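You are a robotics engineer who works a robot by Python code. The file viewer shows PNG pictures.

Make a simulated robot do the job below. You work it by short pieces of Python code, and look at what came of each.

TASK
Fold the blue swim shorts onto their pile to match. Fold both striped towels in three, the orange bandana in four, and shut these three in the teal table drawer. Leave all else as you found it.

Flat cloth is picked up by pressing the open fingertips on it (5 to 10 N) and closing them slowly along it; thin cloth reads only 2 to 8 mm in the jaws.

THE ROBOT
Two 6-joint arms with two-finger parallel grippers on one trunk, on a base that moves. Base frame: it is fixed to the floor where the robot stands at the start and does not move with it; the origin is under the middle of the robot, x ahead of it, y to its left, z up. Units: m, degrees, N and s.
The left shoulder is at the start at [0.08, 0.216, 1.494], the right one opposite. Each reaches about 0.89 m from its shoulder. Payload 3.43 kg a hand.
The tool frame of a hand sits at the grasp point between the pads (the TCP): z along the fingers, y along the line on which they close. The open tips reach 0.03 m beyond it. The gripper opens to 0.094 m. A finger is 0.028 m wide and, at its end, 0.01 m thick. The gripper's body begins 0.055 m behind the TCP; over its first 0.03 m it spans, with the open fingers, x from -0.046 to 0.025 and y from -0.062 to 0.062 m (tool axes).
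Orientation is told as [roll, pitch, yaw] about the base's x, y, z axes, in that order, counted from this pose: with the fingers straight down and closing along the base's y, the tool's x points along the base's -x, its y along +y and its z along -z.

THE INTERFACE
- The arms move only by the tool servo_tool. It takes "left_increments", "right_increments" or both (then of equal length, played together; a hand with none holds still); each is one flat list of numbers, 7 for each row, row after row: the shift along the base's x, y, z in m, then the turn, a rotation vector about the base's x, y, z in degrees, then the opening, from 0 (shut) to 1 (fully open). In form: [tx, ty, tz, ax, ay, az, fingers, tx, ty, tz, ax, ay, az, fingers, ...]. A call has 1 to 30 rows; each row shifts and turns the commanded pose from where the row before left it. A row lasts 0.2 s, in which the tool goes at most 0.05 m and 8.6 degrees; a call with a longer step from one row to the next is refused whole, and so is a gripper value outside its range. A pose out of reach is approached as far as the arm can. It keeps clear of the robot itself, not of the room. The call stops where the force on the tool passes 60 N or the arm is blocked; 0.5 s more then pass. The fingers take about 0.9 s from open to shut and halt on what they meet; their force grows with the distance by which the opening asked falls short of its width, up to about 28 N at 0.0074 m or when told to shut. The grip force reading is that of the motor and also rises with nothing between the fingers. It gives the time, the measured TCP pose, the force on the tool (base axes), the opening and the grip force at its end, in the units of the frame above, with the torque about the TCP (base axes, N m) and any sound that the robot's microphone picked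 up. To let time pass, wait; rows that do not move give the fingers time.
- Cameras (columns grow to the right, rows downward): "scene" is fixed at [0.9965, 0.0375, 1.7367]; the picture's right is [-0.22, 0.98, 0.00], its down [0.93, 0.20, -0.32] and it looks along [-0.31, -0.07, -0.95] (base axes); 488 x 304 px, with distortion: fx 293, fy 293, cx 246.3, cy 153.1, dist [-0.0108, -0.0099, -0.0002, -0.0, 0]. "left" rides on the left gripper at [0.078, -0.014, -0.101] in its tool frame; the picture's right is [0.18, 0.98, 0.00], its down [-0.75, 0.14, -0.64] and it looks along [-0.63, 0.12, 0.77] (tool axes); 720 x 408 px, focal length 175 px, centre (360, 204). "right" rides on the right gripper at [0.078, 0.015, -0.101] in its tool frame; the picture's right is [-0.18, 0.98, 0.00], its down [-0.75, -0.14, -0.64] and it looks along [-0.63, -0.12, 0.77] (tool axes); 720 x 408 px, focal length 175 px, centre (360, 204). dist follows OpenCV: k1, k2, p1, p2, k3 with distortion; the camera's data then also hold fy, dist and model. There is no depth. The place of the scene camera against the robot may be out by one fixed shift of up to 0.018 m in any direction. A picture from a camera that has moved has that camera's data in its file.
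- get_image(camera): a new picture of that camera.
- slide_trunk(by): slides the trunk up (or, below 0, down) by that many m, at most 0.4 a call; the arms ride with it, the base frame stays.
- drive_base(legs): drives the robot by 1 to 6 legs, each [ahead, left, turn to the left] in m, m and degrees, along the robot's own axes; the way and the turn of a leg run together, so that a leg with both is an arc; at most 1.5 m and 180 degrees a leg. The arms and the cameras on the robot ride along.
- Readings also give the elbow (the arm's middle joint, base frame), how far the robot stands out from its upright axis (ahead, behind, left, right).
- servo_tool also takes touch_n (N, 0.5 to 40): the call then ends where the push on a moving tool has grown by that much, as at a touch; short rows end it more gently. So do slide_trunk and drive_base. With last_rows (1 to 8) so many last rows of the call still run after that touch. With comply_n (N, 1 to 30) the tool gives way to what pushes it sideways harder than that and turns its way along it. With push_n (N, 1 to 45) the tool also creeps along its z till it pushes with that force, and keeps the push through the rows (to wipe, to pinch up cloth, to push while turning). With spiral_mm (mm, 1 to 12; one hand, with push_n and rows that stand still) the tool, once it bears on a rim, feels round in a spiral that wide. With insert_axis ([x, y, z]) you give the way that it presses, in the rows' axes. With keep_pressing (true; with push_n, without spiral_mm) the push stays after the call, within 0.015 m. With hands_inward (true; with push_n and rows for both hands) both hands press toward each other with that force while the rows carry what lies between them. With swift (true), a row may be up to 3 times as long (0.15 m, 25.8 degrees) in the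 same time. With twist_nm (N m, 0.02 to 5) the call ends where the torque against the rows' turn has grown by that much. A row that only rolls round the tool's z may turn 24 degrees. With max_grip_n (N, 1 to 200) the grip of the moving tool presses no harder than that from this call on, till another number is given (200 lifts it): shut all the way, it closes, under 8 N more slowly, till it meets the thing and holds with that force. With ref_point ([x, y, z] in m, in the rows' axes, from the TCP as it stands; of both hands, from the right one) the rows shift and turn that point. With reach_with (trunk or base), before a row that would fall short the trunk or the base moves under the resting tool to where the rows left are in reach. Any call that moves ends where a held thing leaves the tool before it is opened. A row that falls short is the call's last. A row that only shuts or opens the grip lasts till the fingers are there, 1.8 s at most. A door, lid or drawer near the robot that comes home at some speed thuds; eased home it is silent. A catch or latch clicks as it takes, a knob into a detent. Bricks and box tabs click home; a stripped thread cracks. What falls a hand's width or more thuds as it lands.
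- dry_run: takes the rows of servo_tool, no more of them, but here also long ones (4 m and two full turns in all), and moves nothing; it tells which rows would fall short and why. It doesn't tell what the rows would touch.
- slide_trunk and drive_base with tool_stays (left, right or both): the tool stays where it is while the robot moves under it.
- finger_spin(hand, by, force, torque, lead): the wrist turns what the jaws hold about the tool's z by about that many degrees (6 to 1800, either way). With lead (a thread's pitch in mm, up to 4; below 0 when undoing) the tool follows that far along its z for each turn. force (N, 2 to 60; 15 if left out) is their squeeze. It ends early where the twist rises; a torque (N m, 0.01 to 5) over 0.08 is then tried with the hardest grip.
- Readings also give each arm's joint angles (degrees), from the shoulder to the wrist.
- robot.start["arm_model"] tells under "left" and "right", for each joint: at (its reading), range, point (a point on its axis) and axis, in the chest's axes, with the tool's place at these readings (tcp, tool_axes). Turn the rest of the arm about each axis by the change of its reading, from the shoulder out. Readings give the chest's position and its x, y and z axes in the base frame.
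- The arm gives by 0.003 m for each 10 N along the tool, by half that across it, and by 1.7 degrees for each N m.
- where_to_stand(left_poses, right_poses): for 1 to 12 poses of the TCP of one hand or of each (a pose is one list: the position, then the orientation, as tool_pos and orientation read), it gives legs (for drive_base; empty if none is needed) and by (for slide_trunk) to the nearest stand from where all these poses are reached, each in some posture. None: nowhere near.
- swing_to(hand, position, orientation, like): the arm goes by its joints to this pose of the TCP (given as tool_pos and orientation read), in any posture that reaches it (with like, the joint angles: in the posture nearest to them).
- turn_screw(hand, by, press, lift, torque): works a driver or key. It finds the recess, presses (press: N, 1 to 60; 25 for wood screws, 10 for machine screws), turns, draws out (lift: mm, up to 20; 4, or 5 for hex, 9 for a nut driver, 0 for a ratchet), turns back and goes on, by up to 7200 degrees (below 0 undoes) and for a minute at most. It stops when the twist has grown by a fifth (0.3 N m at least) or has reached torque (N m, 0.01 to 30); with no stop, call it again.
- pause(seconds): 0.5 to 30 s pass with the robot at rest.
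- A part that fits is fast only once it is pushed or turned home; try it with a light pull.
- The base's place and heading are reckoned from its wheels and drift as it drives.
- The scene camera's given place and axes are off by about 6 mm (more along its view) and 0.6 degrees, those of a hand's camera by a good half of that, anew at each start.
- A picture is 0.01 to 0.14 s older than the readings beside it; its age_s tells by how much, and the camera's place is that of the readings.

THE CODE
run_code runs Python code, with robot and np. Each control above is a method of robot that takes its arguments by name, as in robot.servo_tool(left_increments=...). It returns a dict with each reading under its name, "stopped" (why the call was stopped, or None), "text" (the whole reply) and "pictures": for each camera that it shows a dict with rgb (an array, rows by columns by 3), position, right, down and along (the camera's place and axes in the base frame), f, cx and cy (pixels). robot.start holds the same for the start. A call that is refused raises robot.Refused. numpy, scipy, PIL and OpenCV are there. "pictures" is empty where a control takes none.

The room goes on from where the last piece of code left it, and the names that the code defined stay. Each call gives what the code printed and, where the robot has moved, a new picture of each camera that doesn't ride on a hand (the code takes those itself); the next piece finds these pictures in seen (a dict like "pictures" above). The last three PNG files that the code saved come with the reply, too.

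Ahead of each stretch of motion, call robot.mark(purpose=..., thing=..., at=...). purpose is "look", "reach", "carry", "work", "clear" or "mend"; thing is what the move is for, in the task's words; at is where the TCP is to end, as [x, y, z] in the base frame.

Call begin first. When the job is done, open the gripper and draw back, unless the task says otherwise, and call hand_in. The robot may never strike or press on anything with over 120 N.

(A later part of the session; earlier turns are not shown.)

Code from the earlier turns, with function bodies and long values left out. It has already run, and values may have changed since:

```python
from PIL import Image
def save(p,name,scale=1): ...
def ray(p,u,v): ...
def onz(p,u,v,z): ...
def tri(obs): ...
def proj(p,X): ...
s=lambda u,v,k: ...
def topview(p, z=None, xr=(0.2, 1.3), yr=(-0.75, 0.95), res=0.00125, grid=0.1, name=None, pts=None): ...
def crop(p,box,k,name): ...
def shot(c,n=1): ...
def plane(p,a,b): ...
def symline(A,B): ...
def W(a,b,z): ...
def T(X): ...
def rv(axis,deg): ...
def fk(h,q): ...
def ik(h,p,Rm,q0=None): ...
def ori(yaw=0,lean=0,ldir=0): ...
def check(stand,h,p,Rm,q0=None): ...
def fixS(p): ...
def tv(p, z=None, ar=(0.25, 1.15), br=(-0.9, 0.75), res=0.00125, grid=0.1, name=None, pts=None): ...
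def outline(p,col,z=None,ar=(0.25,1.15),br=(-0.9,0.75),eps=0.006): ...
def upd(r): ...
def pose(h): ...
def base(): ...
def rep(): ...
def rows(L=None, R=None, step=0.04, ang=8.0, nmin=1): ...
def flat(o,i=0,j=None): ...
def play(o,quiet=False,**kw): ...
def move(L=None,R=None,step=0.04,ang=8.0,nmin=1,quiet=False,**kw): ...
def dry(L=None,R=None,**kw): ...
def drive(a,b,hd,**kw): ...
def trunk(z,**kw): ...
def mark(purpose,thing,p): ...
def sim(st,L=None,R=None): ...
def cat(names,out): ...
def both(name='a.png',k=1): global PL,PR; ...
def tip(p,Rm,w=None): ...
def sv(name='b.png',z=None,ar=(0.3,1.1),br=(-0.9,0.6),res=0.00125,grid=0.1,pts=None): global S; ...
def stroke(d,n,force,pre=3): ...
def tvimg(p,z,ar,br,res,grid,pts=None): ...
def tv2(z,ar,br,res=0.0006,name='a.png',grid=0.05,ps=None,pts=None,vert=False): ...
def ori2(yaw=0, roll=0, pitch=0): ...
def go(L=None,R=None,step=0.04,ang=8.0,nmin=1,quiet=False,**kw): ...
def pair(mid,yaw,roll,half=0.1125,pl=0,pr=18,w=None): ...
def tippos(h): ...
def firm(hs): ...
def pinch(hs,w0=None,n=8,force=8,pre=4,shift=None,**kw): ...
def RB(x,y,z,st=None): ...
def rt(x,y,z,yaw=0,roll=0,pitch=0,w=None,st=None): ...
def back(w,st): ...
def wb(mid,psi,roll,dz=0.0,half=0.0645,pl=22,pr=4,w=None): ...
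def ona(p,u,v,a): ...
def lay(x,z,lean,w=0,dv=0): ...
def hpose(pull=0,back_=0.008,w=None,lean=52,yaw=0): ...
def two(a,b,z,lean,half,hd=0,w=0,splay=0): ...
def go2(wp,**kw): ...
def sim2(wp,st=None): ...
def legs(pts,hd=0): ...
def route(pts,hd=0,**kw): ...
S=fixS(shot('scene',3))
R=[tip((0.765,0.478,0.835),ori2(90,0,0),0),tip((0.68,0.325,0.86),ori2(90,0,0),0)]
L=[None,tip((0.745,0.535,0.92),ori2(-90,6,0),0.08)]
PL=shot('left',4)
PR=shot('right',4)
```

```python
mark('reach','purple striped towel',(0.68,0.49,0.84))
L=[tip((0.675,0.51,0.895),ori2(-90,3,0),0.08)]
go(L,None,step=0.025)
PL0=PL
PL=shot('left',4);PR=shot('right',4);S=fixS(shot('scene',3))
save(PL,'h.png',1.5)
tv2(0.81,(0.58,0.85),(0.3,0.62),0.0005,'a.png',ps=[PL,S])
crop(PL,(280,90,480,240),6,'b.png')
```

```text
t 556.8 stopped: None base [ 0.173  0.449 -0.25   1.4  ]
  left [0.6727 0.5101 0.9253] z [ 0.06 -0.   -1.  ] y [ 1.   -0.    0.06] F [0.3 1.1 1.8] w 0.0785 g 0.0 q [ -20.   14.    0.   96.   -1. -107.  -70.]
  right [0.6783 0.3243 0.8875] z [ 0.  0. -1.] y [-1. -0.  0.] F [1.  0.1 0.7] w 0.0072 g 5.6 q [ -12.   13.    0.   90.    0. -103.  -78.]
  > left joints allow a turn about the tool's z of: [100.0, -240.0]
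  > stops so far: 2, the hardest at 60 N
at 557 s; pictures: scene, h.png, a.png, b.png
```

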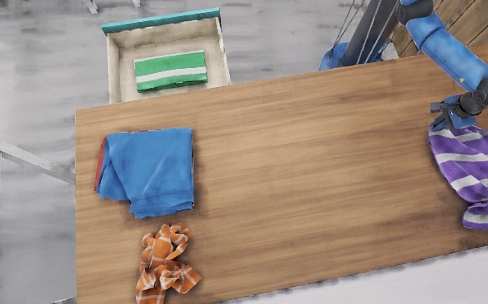

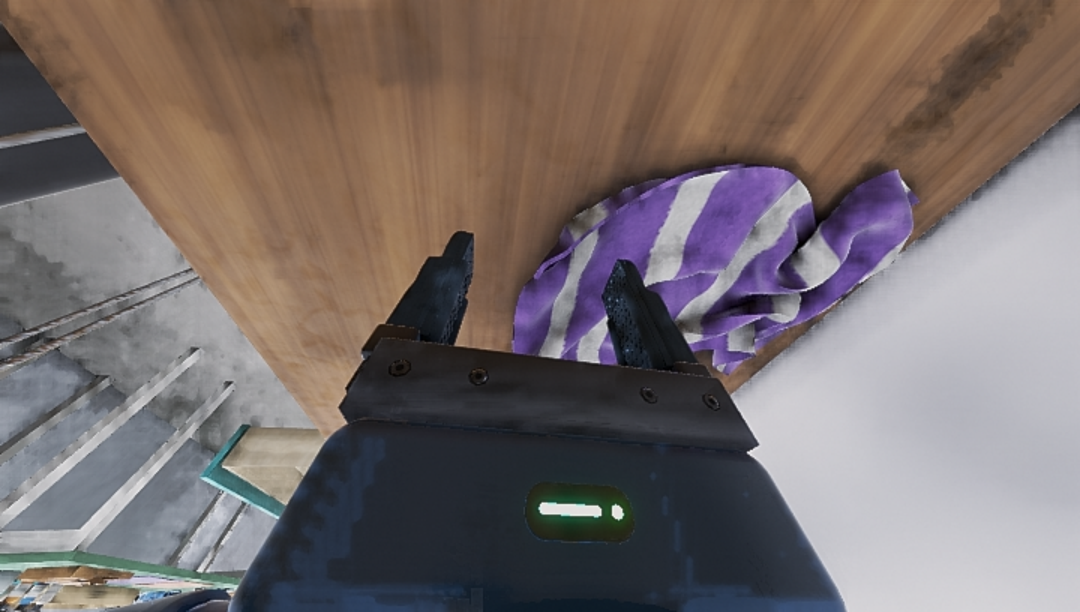

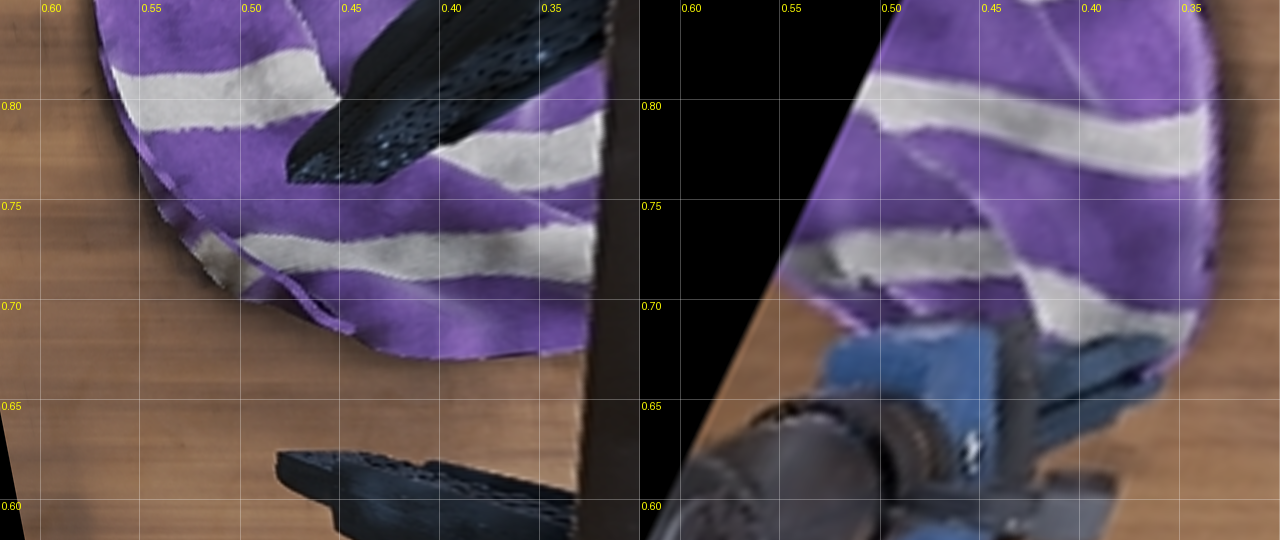

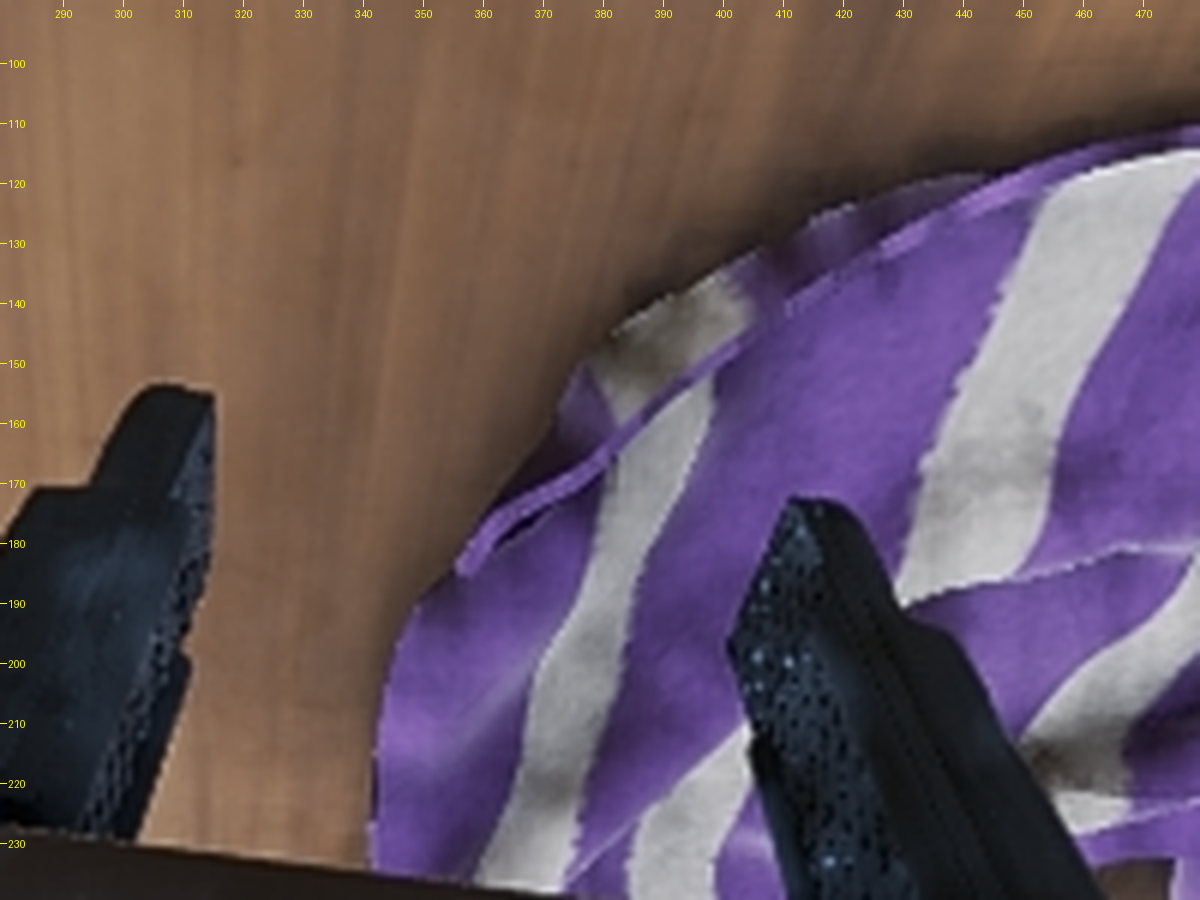

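```python
for n,o in [('stripe edge near',[(PL,383,162),(PL0,322,162)]),('stripe edge far',[(PL,404,145),(PL0,338,146)]),('stripe base near',[(PL,378,150),(PL0,317,151)]),('stripe base far',[(PL,399,136),(PL0,333,139)]),('stripe2',[(PL,455,120),(PL0,384,124)]),('stripe in',[(PL,370,200),(PL0,321,197)])]:
    X,e=tri(o);print(n,T(X).round(3),e)
for z in (0.82,0.83,0.84,0.85): print(z,T(onz(PL,356,185,z)).round(3),T(onz(PL,361,177,z)).round(3))
crop(S,(440,105,488,160),14,'c.png')
```

```text
stripe edge near [0.709 0.495 0.827] [0.001, 0.001]
stripe edge far [0.728 0.52  0.826] [0.0012, 0.0012]
stripe base near [0.701 0.505 0.817] [0.001, 0.001]
stripe base far [0.721 0.527 0.82 ] [0.0005, 0.0005]
stripe2 [0.786 0.552 0.808] [0.0004, 0.0004]
stripe in [0.71  0.423 0.814] [0.0013, 0.0013]
0.82 [0.683 0.45  0.82 ] [0.687 0.464 0.82 ]
0.83 [0.681 0.457 0.83 ] [0.686 0.47  0.83 ]
0.84 [0.68  0.464 0.84 ] [0.684 0.476 0.84 ]
0.85 [0.678 0.47  0.85 ] [0.682 0.482 0.85 ]
at 557 s; pictures: c.png
```

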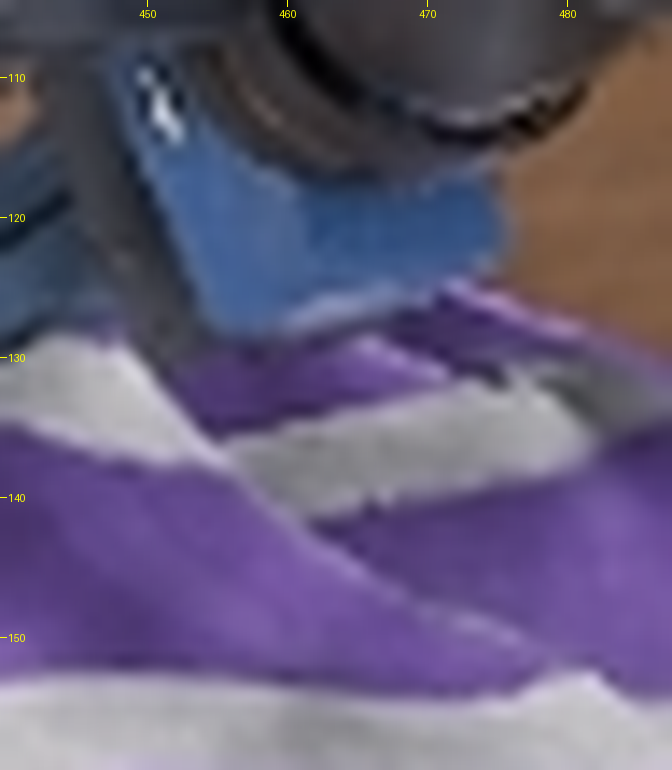

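```python
L=[tip((0.690,0.482,0.862),ori2(-128,0,0),0.044),tip((0.690,0.482,0.814),ori2(-128,0,0),0.044)]
go(L,None,step=0.02,nmin=2)
PL=shot('left',2); crop(PL,(260,90,480,250),5,'a.png')
```

```text
t 558.9 stopped: None base [ 0.173  0.449 -0.25   1.4  ]
  left [0.691  0.4827 0.8438] z [-0.  0. -1.] y [ 0.79 -0.61 -0.  ] F [-1.   0.4  0.5] w 0.0443 g 0.7 q [ -22.   20.    0.   73.    0.  -93. -106.]
  right [0.6785 0.3243 0.8874] z [-0.  0. -1.] y [-1. -0.  0.] F [1.  0.1 0.6] w 0.0072 g 4.6 q [ -12.   13.    0.   90.    0. -103.  -78.]
  > left joints allow a turn about the tool's z of: [60.0, -270.0]
  > stops so far: 2, the hardest at 60 N
at 559 s; pictures: scene, a.png
```

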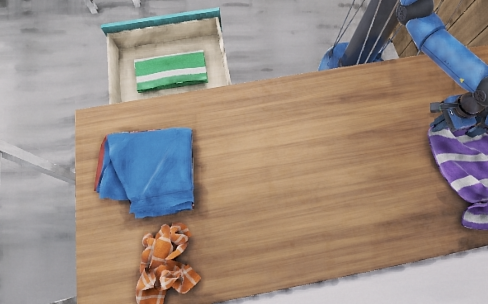

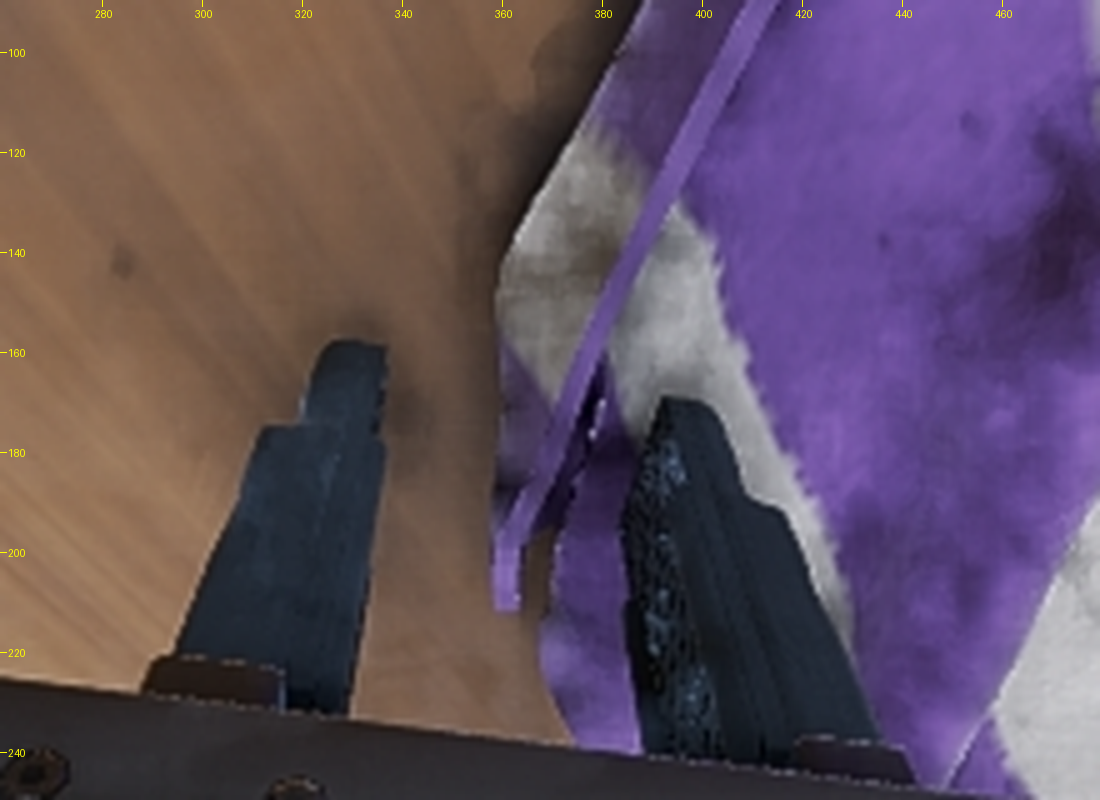

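```python
play({'left':[[0,0,0,0,0,0,g] for g in (0.36,0.25,0.14,0.0,0.0)]})
PL=shot('left',2); crop(PL,(260,90,480,250),4,'a.png')
mark('work','purple striped towel',(0.72,0.56,1.33))
def frame(z,x):
    z=np.array(z,float);z/=np.linalg.norm(z);x=np.array(x,float);x-=z*(x@z);x/=np.linalg.norm(x);return np.column_stack([x,np.cross(z,x),z])
print(pose('left')[1].round(2))
L=[tip((0.688,0.49,0.835),ori2(-132,0,0),0),tip((0.69,0.55,0.93),frame((0.2,-0.5,-0.85),(0.9,0.45,0)),0)]
R=[tip((0.68,0.324,0.862),ori2(90,0,0),0),tip((0.69,0.325,0.93),ori2(90,-10,0),0)]
sim(base(),L,R)
go(L,R,step=0.02,nmin=2)
both('h.png',1.5)
```

```text
t 570.3 stopped: None base [ 0.173  0.449 -0.25   1.4  ]
  left [0.6909 0.4828 0.8435] z [-0. -0. -1.] y [ 0.79 -0.61 -0.  ] F [-1.4  0.6  1.2] w 0.0047 g 4.3 q [ -22.   20.    0.   73.    0.  -93. -106.]
  right [0.6785 0.3243 0.8874] z [-0.  0. -1.] y [-1. -0.  0.] F [1.1 0.2 0.6] w 0.0072 g 5.1 q [ -12.   13.    0.   90.    0. -103.  -78.]
  > left joints allow a turn about the tool's z of: [60.0, -270.0]
  > stops so far: 2, the hardest at 60 N
[[ 0.61  0.79 -0.  ]
 [ 0.79 -0.61 -0.  ]
 [-0.   -0.   -1.  ]]
left [0.688 0.49  0.865] [ -22.   18.    0.   79.    0.  -97. -110.] err 0.0 elbow [0.39 0.61 1.07]
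left [0.684 0.565 0.955] [   1.    7.    0.  105.   30.  -98. -147.] err 0.0 elbow [0.33 0.66 1.04]
right [0.68  0.324 0.892] [ -12.   14.    0.   90.    0. -104.  -78.] err 0.0 elbow [0.37 0.26 1.06]
right [0.685 0.325 0.96 ] [ -13.   11.    0.  105.   -2. -107.  -78.] err 0.0 elbow [0.36 0.26 1.05]
t 572.5 stopped: None base [ 0.173  0.449 -0.25   1.4  ]
  left [0.6847 0.5646 0.956 ] z [ 0.2  -0.5  -0.84] y [ 0.38 -0.76  0.53] F [-0.5  0.9 -1.8] w 0.0043 g 3.2 q [   1.    7.    0.  105.   30.  -98. -147.]
  right [0.6853 0.325  0.96  ] z [ 0.17 -0.   -0.98] y [-0.98  0.   -0.17] F [-0.2  1.   0.4] w 0.0068 g 4.4 q [ -13.   12.    0.  105.   -2. -107.  -78.]
  > left joints allow a turn about the tool's z of: [20.0, -310.0]
  > right joints allow a turn about the tool's z of: [250.0, -90.0]
  > stops so far: 2, the hardest at 60 N
at 573 s; pictures: scene, a.png, h.png
```

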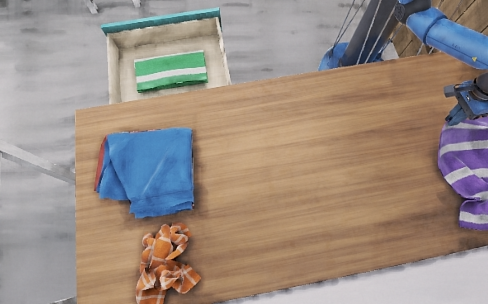

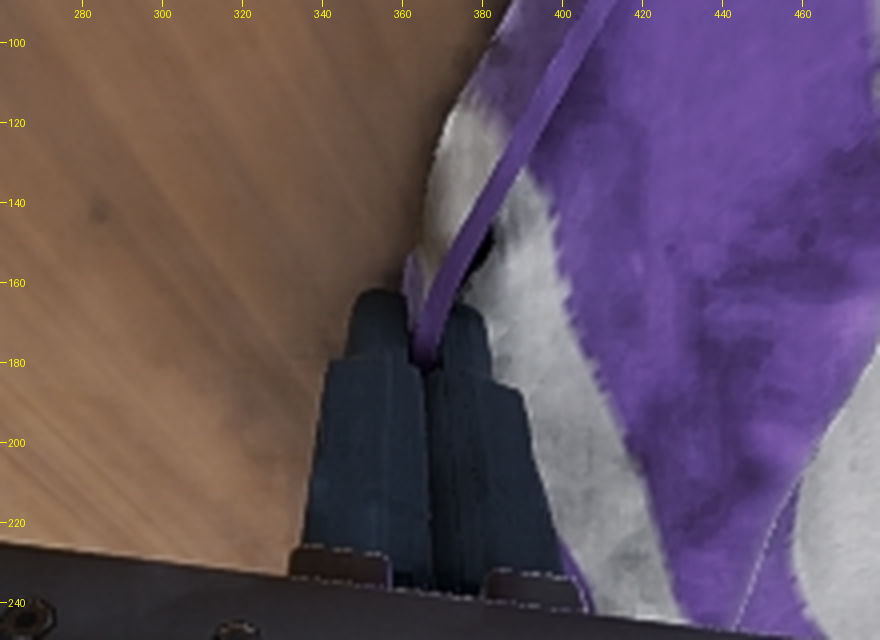

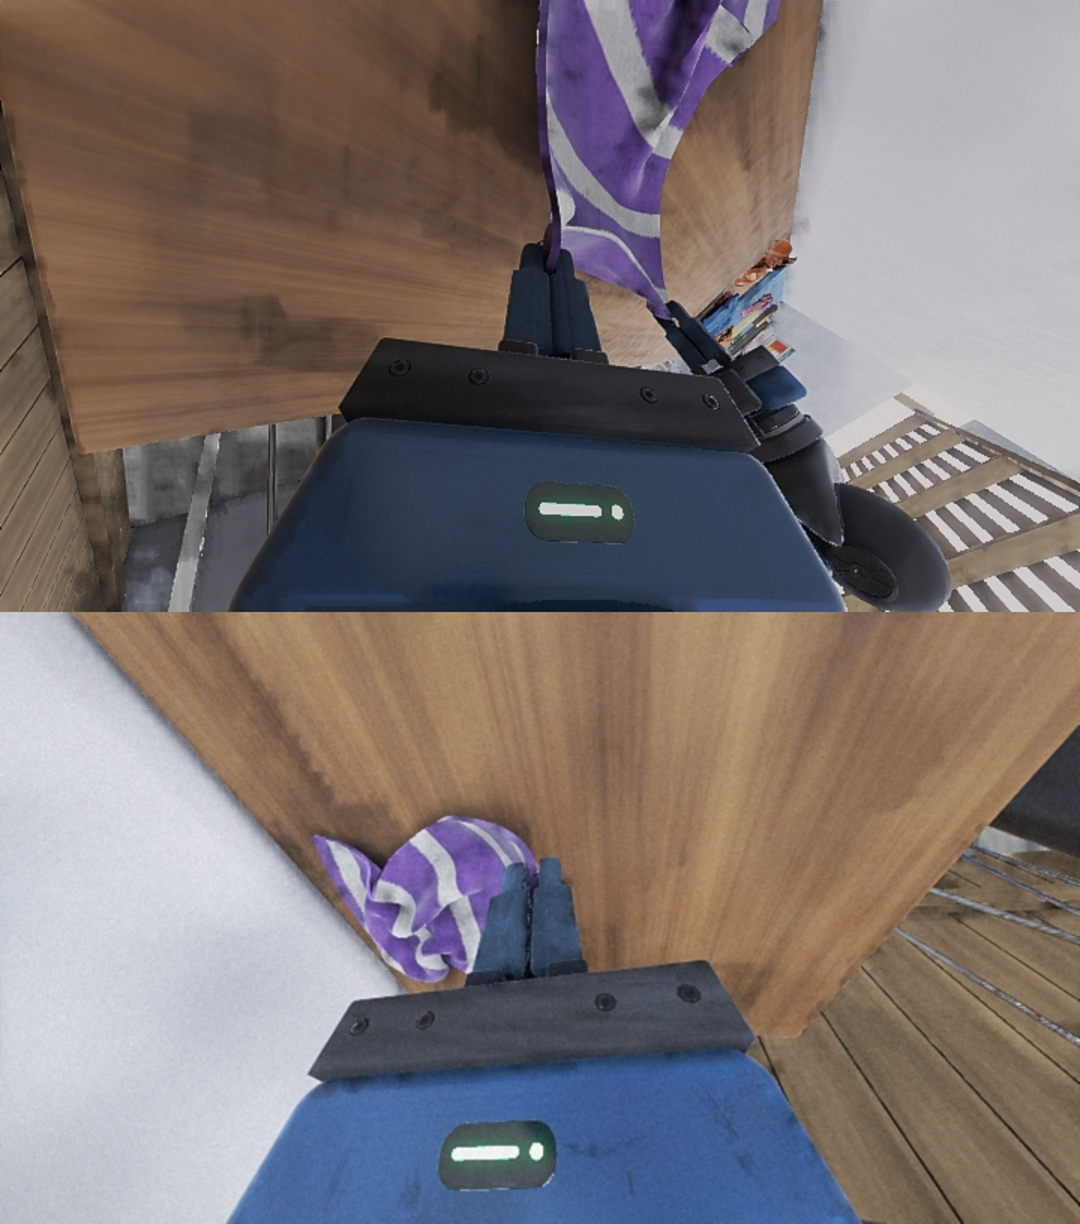

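```python
L=[tip((0.74,0.55,1.12),frame((0.42,-0.68,-0.6),(0.75,0.65,-0.2)),0),tip((0.76,0.535,1.32),frame((0.58,-0.76,-0.28),(0.6,0.55,-0.5)),0)]
R=[tip((0.74,0.322,1.12),ori2(90,-38,0),0),tip((0.76,0.305,1.32),ori2(90,-62,0),0)]
sim(base(),L,R)
go(L,R,step=0.03)
both('h.png',1.5)
```

```text
left [0.727 0.57  1.138] [   7.   17.    0.  118.   48. -101. -116.] err 0.0 elbow [0.39 0.68 1.06]
left [0.743 0.558 1.328] [  8.  31.   0. 127.  57. -94. -78.] err 0.0 elbow [0.47 0.69 1.11]
right [0.722 0.322 1.144] [ -15.   17.    0.  128.   -9. -108.  -81.] err 0.0 elbow [0.39 0.27 1.07]
right [0.734 0.305 1.334] [ -14.   34.    0.  139.  -13. -111.  -88.] err 0.0 elbow [0.48 0.29 1.12]
t 575.9 stopped: None base [ 0.173  0.449 -0.25   1.4  ]
  left [0.7428 0.5578 1.3279] z [ 0.58 -0.77 -0.28] y [0.56 0.13 0.82] F [ 3.1  1.6 -1.9] w 0.0043 g 3.8 q [  8.  31.   0. 126.  57. -94. -78.]
  right [0.7336 0.3048 1.3339] z [ 0.88  0.01 -0.47] y [-0.47 -0.   -0.88] F [-0.3 -1.1  0.2] w 0.0068 g 4.2 q [ -14.   34.    0.  139.  -12. -111.  -88.]
  > left joints allow a turn about the tool's z of: [90.0, -250.0]
  > right joints allow a turn about the tool's z of: [260.0, -80.0]
  > stops so far: 2, the hardest at 60 N
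at 576 s; pictures: scene, h.png
```

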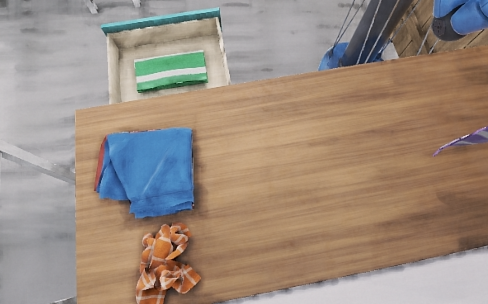

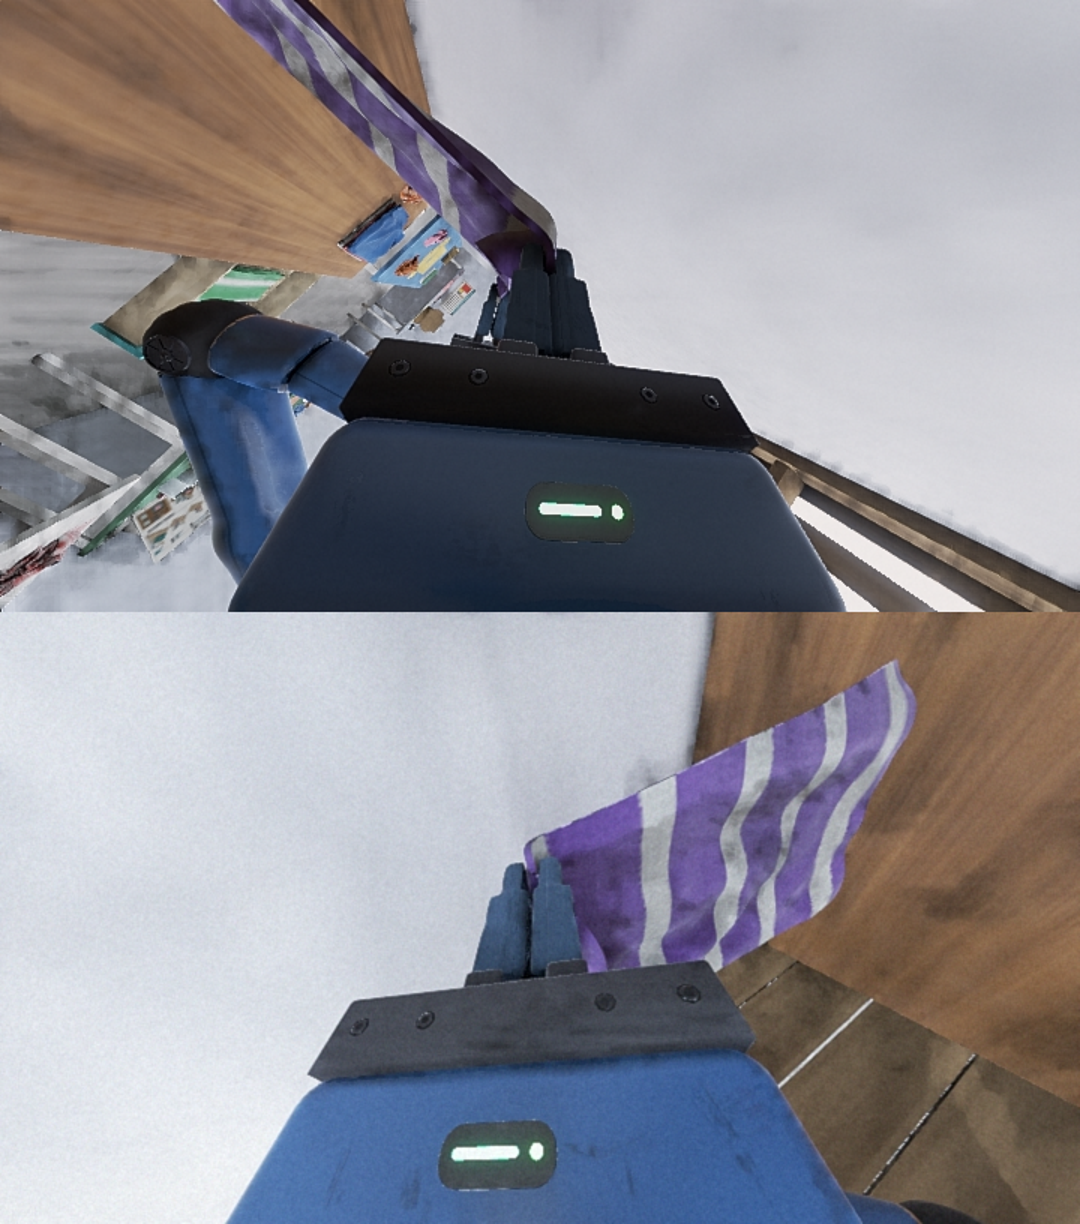

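```python
mark('carry','purple striped towel',(0.9,0.15,1.32))
PR0=PR
drive(0.13,0.05,0)
both('h.png',1.5)
S=fixS(shot('scene',3)); crop(S,(280,40,488,240),5,'c.png'); crop(PR,(330,20,650,260),4,'a.png')
print(tippos('left'),tippos('right'))
```

```text
t 579.6 stopped: None base [0.129 0.052 0.25  1.4  ]
  left [0.7016 0.1669 1.3273] z [ 0.59 -0.76 -0.28] y [0.56 0.13 0.82] F [ 1.8  0.9 -1.4] w 0.0043 g 3.3 q [  8.  31.   0. 126.  57. -94. -78.]
  right [ 0.6948 -0.0861  1.3338] z [ 0.88  0.01 -0.47] y [-0.47 -0.01 -0.88] F [-0.2 -0.3  1.6] w 0.0068 g 4.3 q [ -14.   34.    0.  139.  -12. -111.  -88.]
  > stops so far: 2, the hardest at 60 N
[0.7192 0.144  1.3189] [ 0.7212 -0.0857  1.3196]
at 582 s; pictures: scene, h.png, c.png, a.png
```

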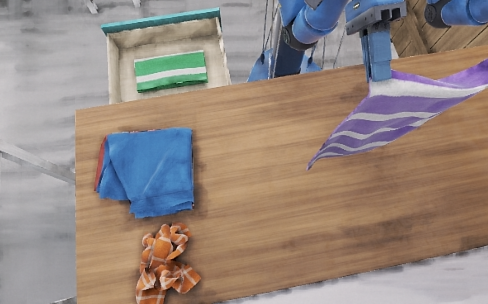

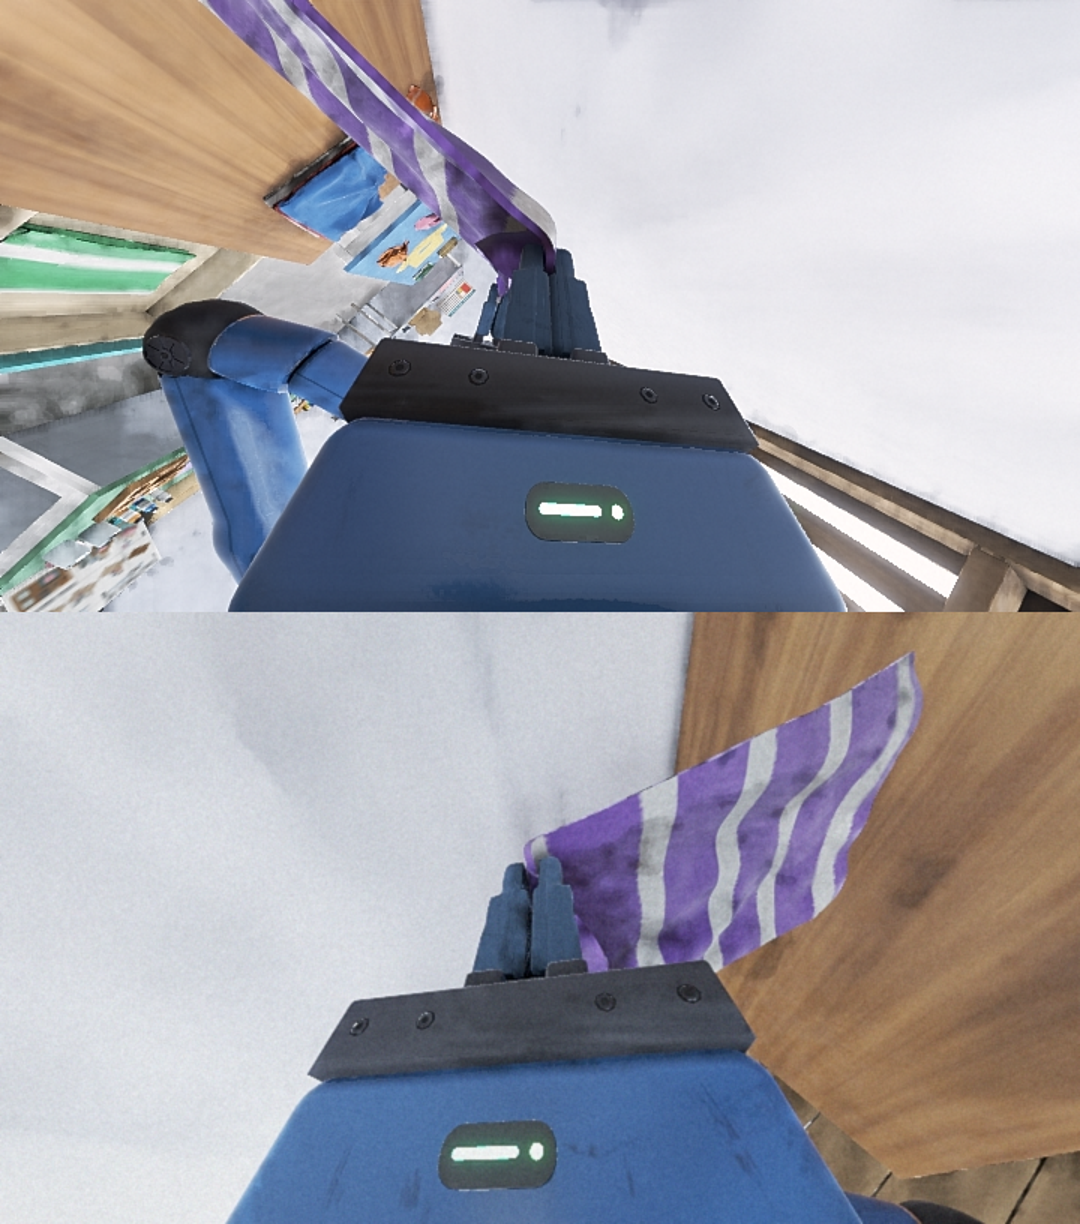

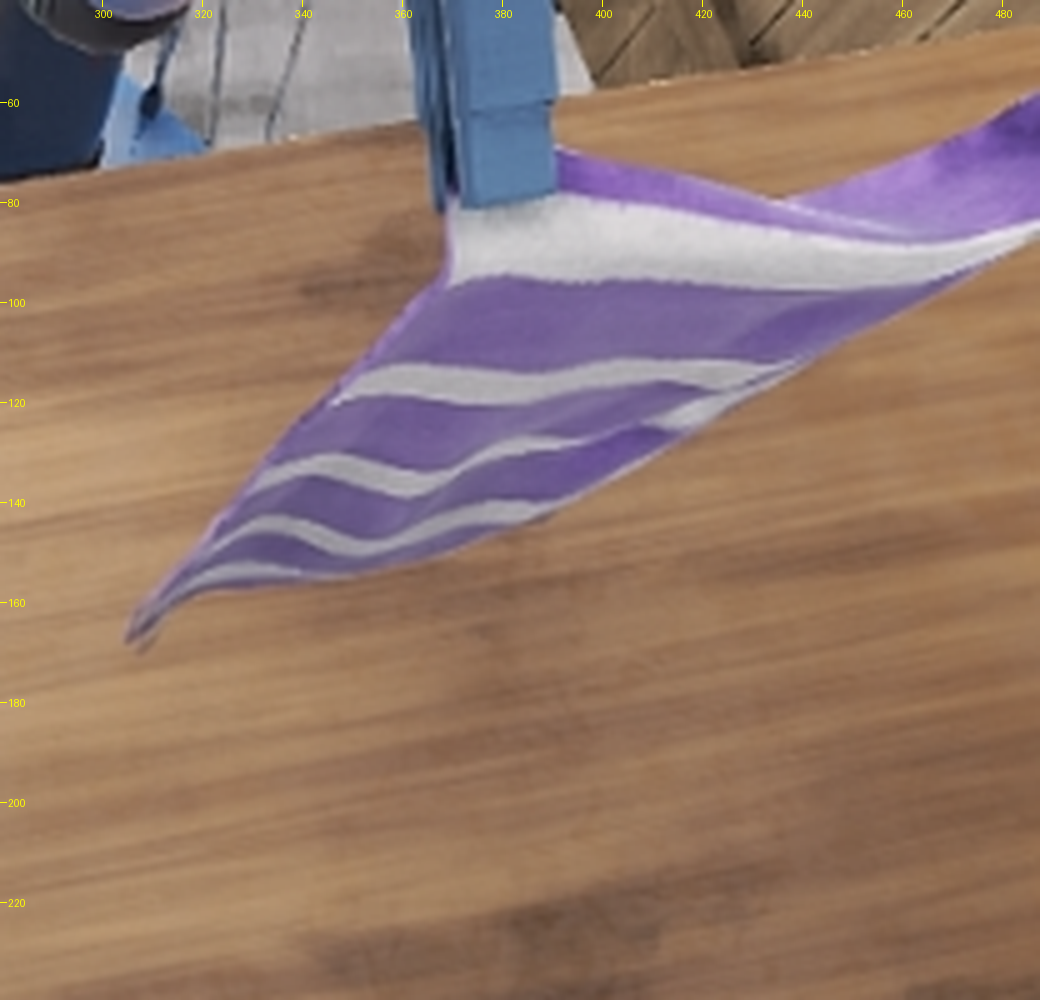

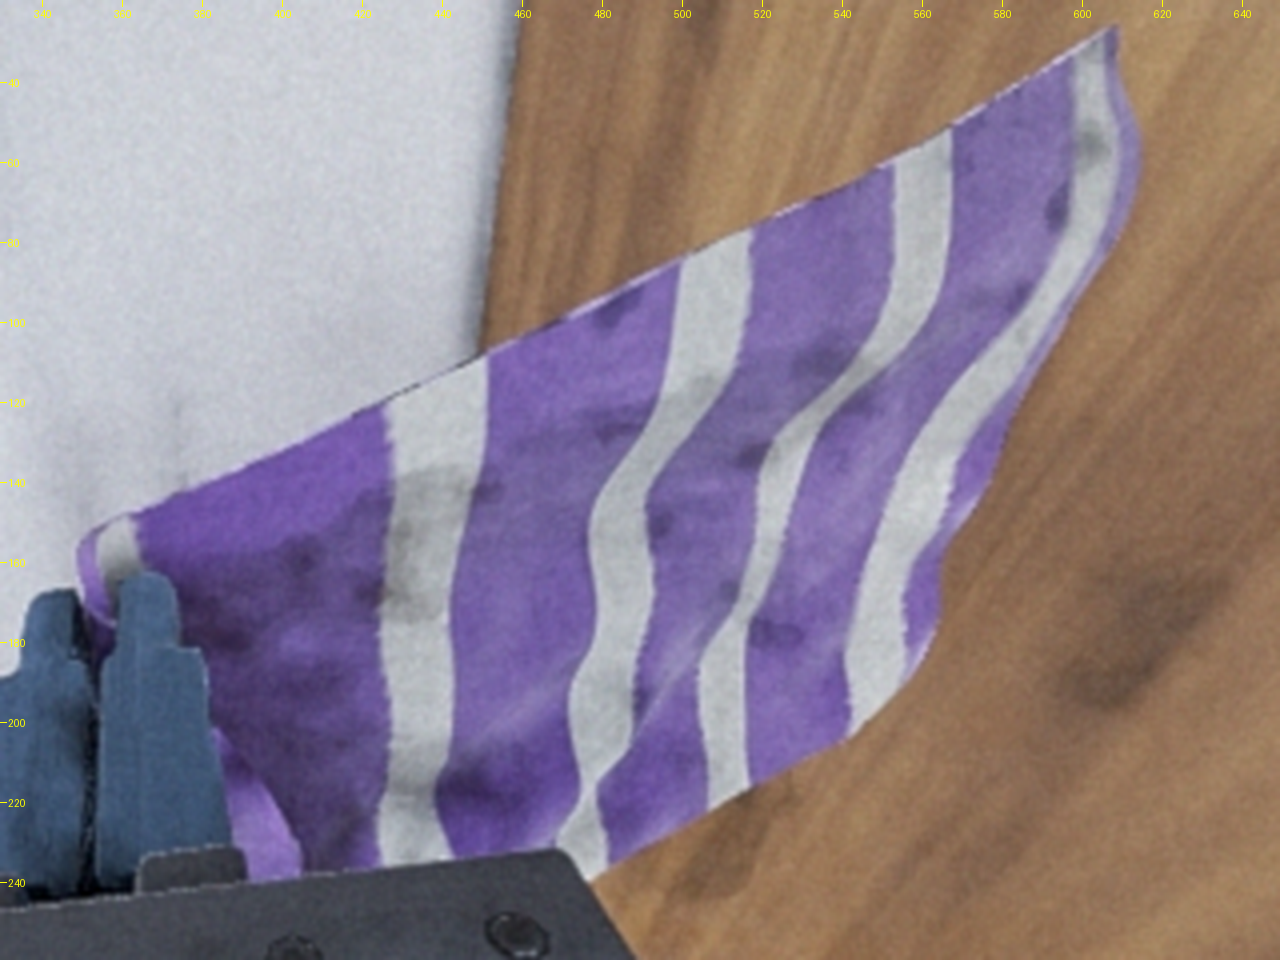

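```python
bR=-0.09;bL=0.158
P=[(0.985,1.29,58,(0.72,-0.62,-0.3),(0.5,0.7,-0.4),0,0.02),(0.98,1.252,57,(0.72,-0.62,-0.3),(0.5,0.7,-0.4),0,0.02),(0.925,1.242,55,(0.68,-0.65,-0.33),(0.55,0.7,-0.4),0,0.02),(0.865,1.215,52,(0.62,-0.68,-0.38),(0.6,0.68,-0.35),0,0.02),(0.70,1.05,32,(0.42,-0.68,-0.6),(0.75,0.62,-0.2),-0.01,0.012)]
def mk(P):
    L=[tip((a+da,bL,z+dz),frame(zz,xx),0) for a,z,l,zz,xx,da,dz in P]; R=[tip((a,bR,z),ori2(90,-l,0),0) for a,z,l,zz,xx,da,dz in P]; return L,R
P2=[(0.55,0.89,10,(0.2,-0.66,-0.72),(0.9,0.4,-0.05),-0.02,0.008),(0.478,0.815,-3,(0.1,-0.66,-0.75),(0.96,0.25,0),-0.025,0.003)]
sim(base(),*mk(P+P2))
L,R=mk(P)
mark('work','purple striped towel',(0.45,0.17,0.84))
go(L,R,step=0.025)
both('h.png',1.5)
sv('s.png',0.803,(0.5,1.1),(-0.25,0.3),0.0007,0.05)
```

```text
left [0.963 0.177 1.319] [   3.   57.    0.   67.   46.  -66. -104.] err 0.0 elbow [0.53 0.29 1.23]
left [0.958 0.177 1.281] [   3.   53.    0.   68.   48.  -64. -106.] err 0.0 elbow [0.52 0.29 1.21]
left [0.905 0.178 1.272] [   4.   46.    0.   82.   47.  -73. -103.] err 0.0 elbow [0.49 0.29 1.17]
left [0.846 0.178 1.246] [   5.   38.    0.   94.   49.  -81. -105.] err 0.0 elbow [0.46 0.29 1.14]
left [0.677 0.178 1.08 ] [   7.   11.    0.  114.   47.  -94. -125.] err 0.0 elbow [0.31 0.28 1.05]
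left [0.524 0.178 0.92 ] [   9.  -12.    0.  114.   43.  -94. -159.] err 0.0 elbow [0.17 0.26 1.04]
left [0.45  0.178 0.84 ] [   7.  -20.    0.  109.   39.  -89. -172.] err 0.0174 elbow [0.12 0.26 1.05]
right [ 0.96  -0.09   1.306] [ -7.  56.   0.  76.  -6. -75. -84.] err 0.0 elbow [ 0.53 -0.12  1.23]
right [ 0.955 -0.09   1.268] [ -7.  52.   0.  77.  -6. -73. -84.] err 0.0 elbow [ 0.52 -0.12  1.21]
right [ 0.9   -0.09   1.259] [ -8.  45.   0.  91.  -7. -82. -84.] err 0.0 elbow [ 0.49 -0.12  1.17]
right [ 0.841 -0.09   1.233] [ -9.  37.   0. 104.  -7. -90. -84.] err 0.0 elbow [ 0.46 -0.13  1.13]
right [ 0.684 -0.09   1.075] [ -11.   13.    0.  121.   -6. -102.  -82.] err 0.0 elbow [ 0.33 -0.14  1.06]
right [ 0.545 -0.09   0.92 ] [ -14.   -6.    0.  118.   -2. -102.  -77.] err 0.0 elbow [ 0.21 -0.16  1.04]
right [ 0.48  -0.09   0.845] [ -14.  -10.    0.  109.    1. -102.  -75.] err 0.0 elbow [ 0.18 -0.17  1.04]
t 589.0 stopped: None base [0.134 0.046 0.25  1.4  ]
  left [0.6769 0.1752 1.0801] z [ 0.42 -0.68 -0.6 ] y [ 0.51 -0.37  0.78] F [1.3 0.1 0.2] w 0.0043 g 2.9 q [   7.   10.    0.  115.   47.  -94. -124.]
  right [ 0.6828 -0.0918  1.0755] z [ 0.53  0.01 -0.85] y [-0.85 -0.   -0.53] F [ 1.1 -0.1  1.4] w 0.0068 g 4.0 q [ -11.   13.    0.  122.   -6. -103.  -82.]
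  > left joints allow a turn about the tool's z of: [40.0, -290.0]
  > right joints allow a turn about the tool's z of: [250.0, -90.0]
  > stops so far: 2, the hardest at 60 N
at 590 s; pictures: scene, h.png, s.png
```

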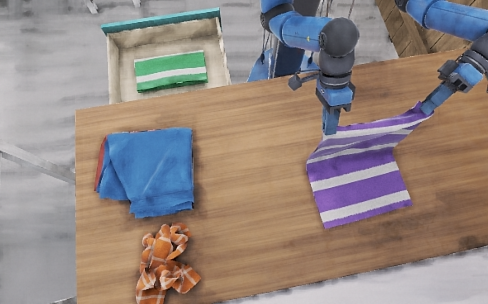

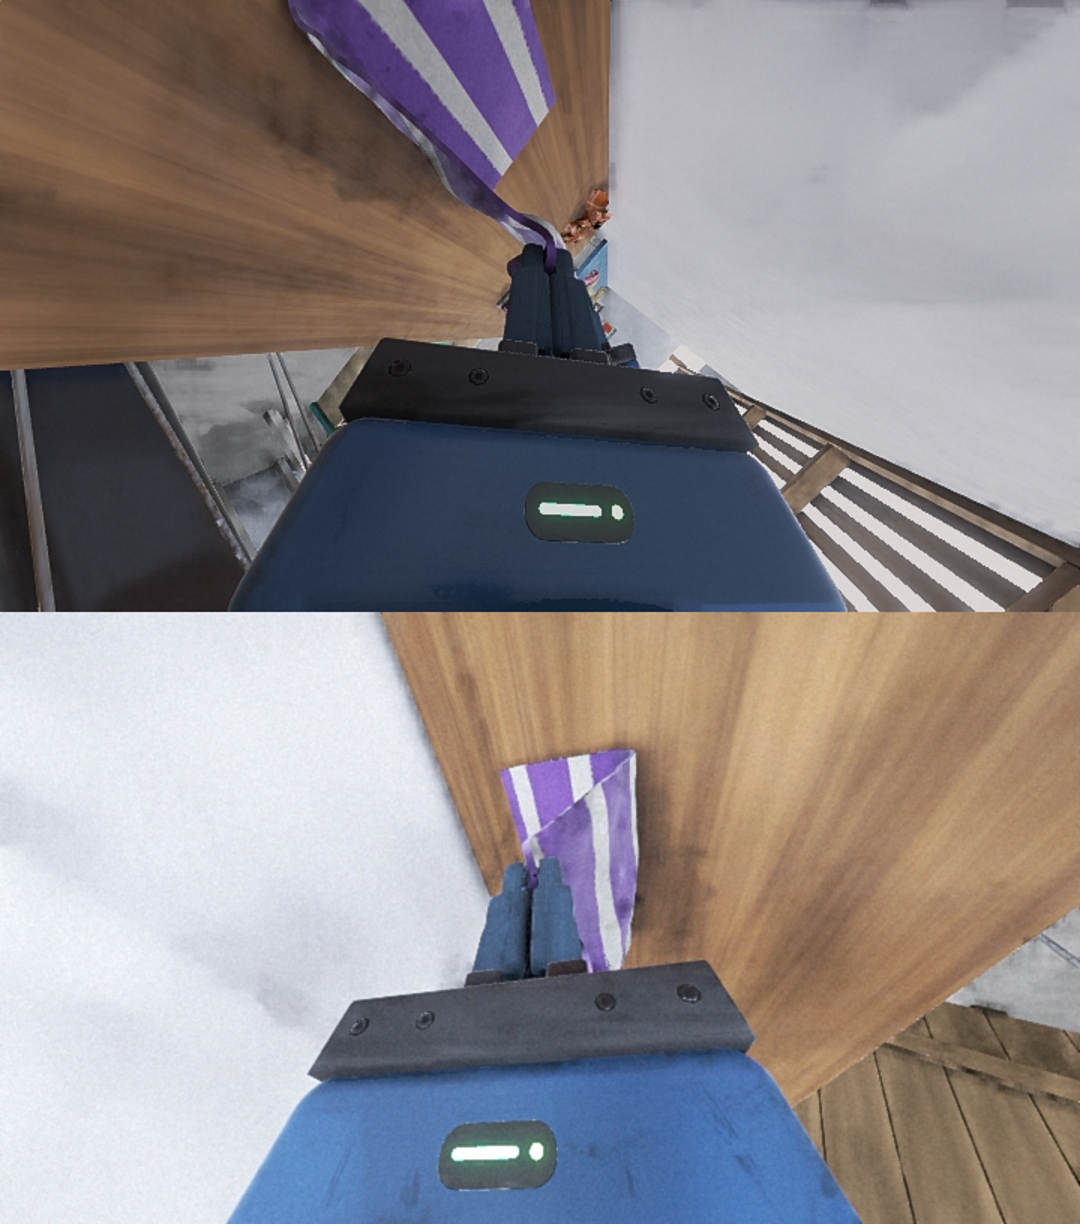

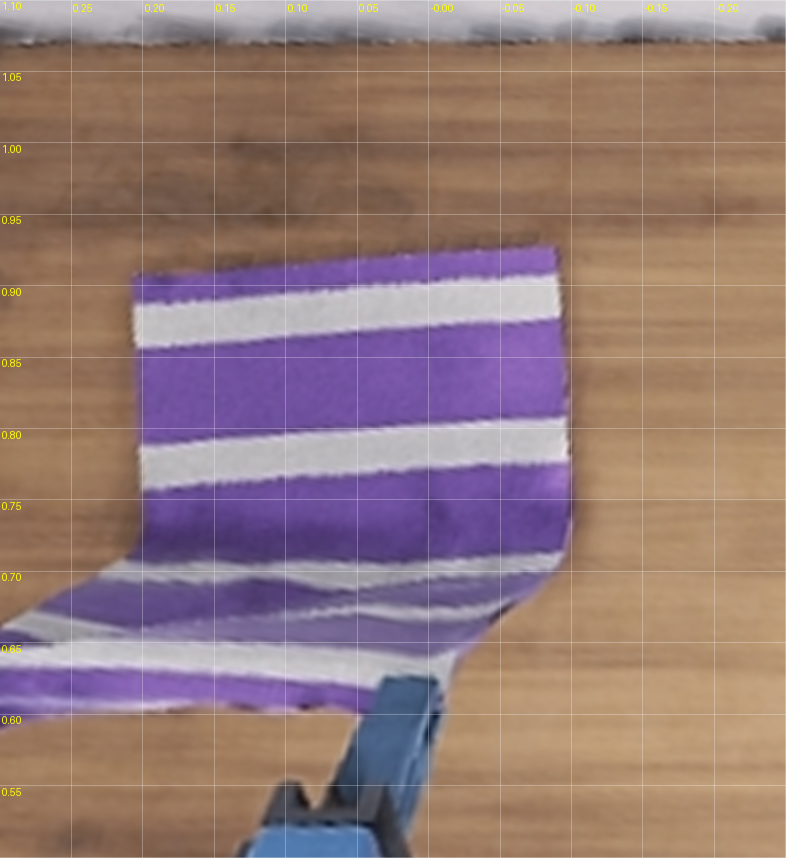

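```python
bL=0.155;bR=-0.095
P2=[(0.55,0.895,10,(0.25,-0.66,-0.7),(0.85,0.5,-0.15),-0.025,0.008),(0.472,0.817,-3,(0.2,-0.64,-0.74),(0.85,0.5,-0.2),-0.035,0.008)]
L,R=mk(P2)
sim(base(),L,R)
go(L,R,step=0.022)
both('a.png',1.5)
mark('reach','purple striped towel',(0.75,0.17,0.84))
pl,Rl=pose('left');pr,Rr=pose('right')
L=[(pl+[0,0.006,0.008],Rl,0.03),(pl+[0.0,0.04,0.04],Rl,0.04),tip((0.60,0.19,0.90),ori2(-110,8,15),0.06),tip((0.745,0.175,0.885),ori2(-86,3,0),0.06)]
R=[(pr+[-0.012,0,0.0],Rr,0.035),(pr+[-0.012,0,0.04],Rr,0.04),tip((0.61,-0.09,0.90),ori2(92,-3,0),0.06),tip((0.76,-0.085,0.885),ori2(94,-3,0),0.06)]
go(L,R,step=0.035,nmin=3)
both('h.png',1.5)
sv('s.png',0.803,(0.36,1.0),(-0.25,0.3),0.0007,0.05)
tv2(0.803,(0.38,0.98),(-0.17,0.26),0.0008,'a.png')
```

```text
left [0.517 0.175 0.924] [  11.  -15.    0.  117.   44.  -91. -152.] err 0.0 elbow [0.15 0.25 1.04]
left [0.431 0.174 0.847] [  14.  -27.    0.  113.   42.  -84. -163.] err 0.0 elbow [0.09 0.23 1.06]
right [ 0.545 -0.095  0.925] [ -14.   -6.    0.  119.   -3. -103.  -77.] err 0.0 elbow [ 0.21 -0.17  1.04]
right [ 0.474 -0.095  0.847] [ -15.  -12.    0.  111.    1. -102.  -74.] err 0.0 elbow [ 0.18 -0.18  1.04]
t 593.7 stopped: None base [0.134 0.046 0.25  1.4  ]
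  left [0.4309 0.1745 0.8474] z [ 0.2  -0.64 -0.74] y [ 0.5  -0.58  0.64] F [ 0.8 -1.3 -1.3] w 0.0043 g 4.1 q [  13.  -27.    0.  112.   42.  -84. -162.]
  right [ 0.4736 -0.0943  0.8475] z [-0.06 -0.   -1.  ] y [-1.    0.    0.06] F [ 2.4 -0.3  1.9] w 0.0068 g 4.5 q [ -15.  -12.    0.  111.    1. -102.  -75.]
  > left joints allow a turn about the tool's z of: [10.0, -330.0]
  > right joints allow a turn about the tool's z of: [240.0, -90.0]
  > stops so far: 2, the hardest at 60 N
Traceback (most recent call last):
  File "code140", line 11, in <module>
    go(L,R,step=0.035,nmin=3)
    ~~^^^^^^^^^^^^^^^^^^^^^^^
  File "code34", line 10, in go
    if 'every row is in reach' not in t: raise RuntimeError('not moved: '+t)
                                         ^^^^^^^^^^^^^^^^^^^^^^^^^^^^^^^^^^^
RuntimeError: not moved: left hand would fall short: row 5, 6 (row 5: the arm would meet the robot's body; short by 0.006 m and 0.0 degrees; another posture of the arm reaches the last pose; with reach_with the robot looks for a place from which the rows are in reach)
at 594 s; pictures: scene, a.png
```

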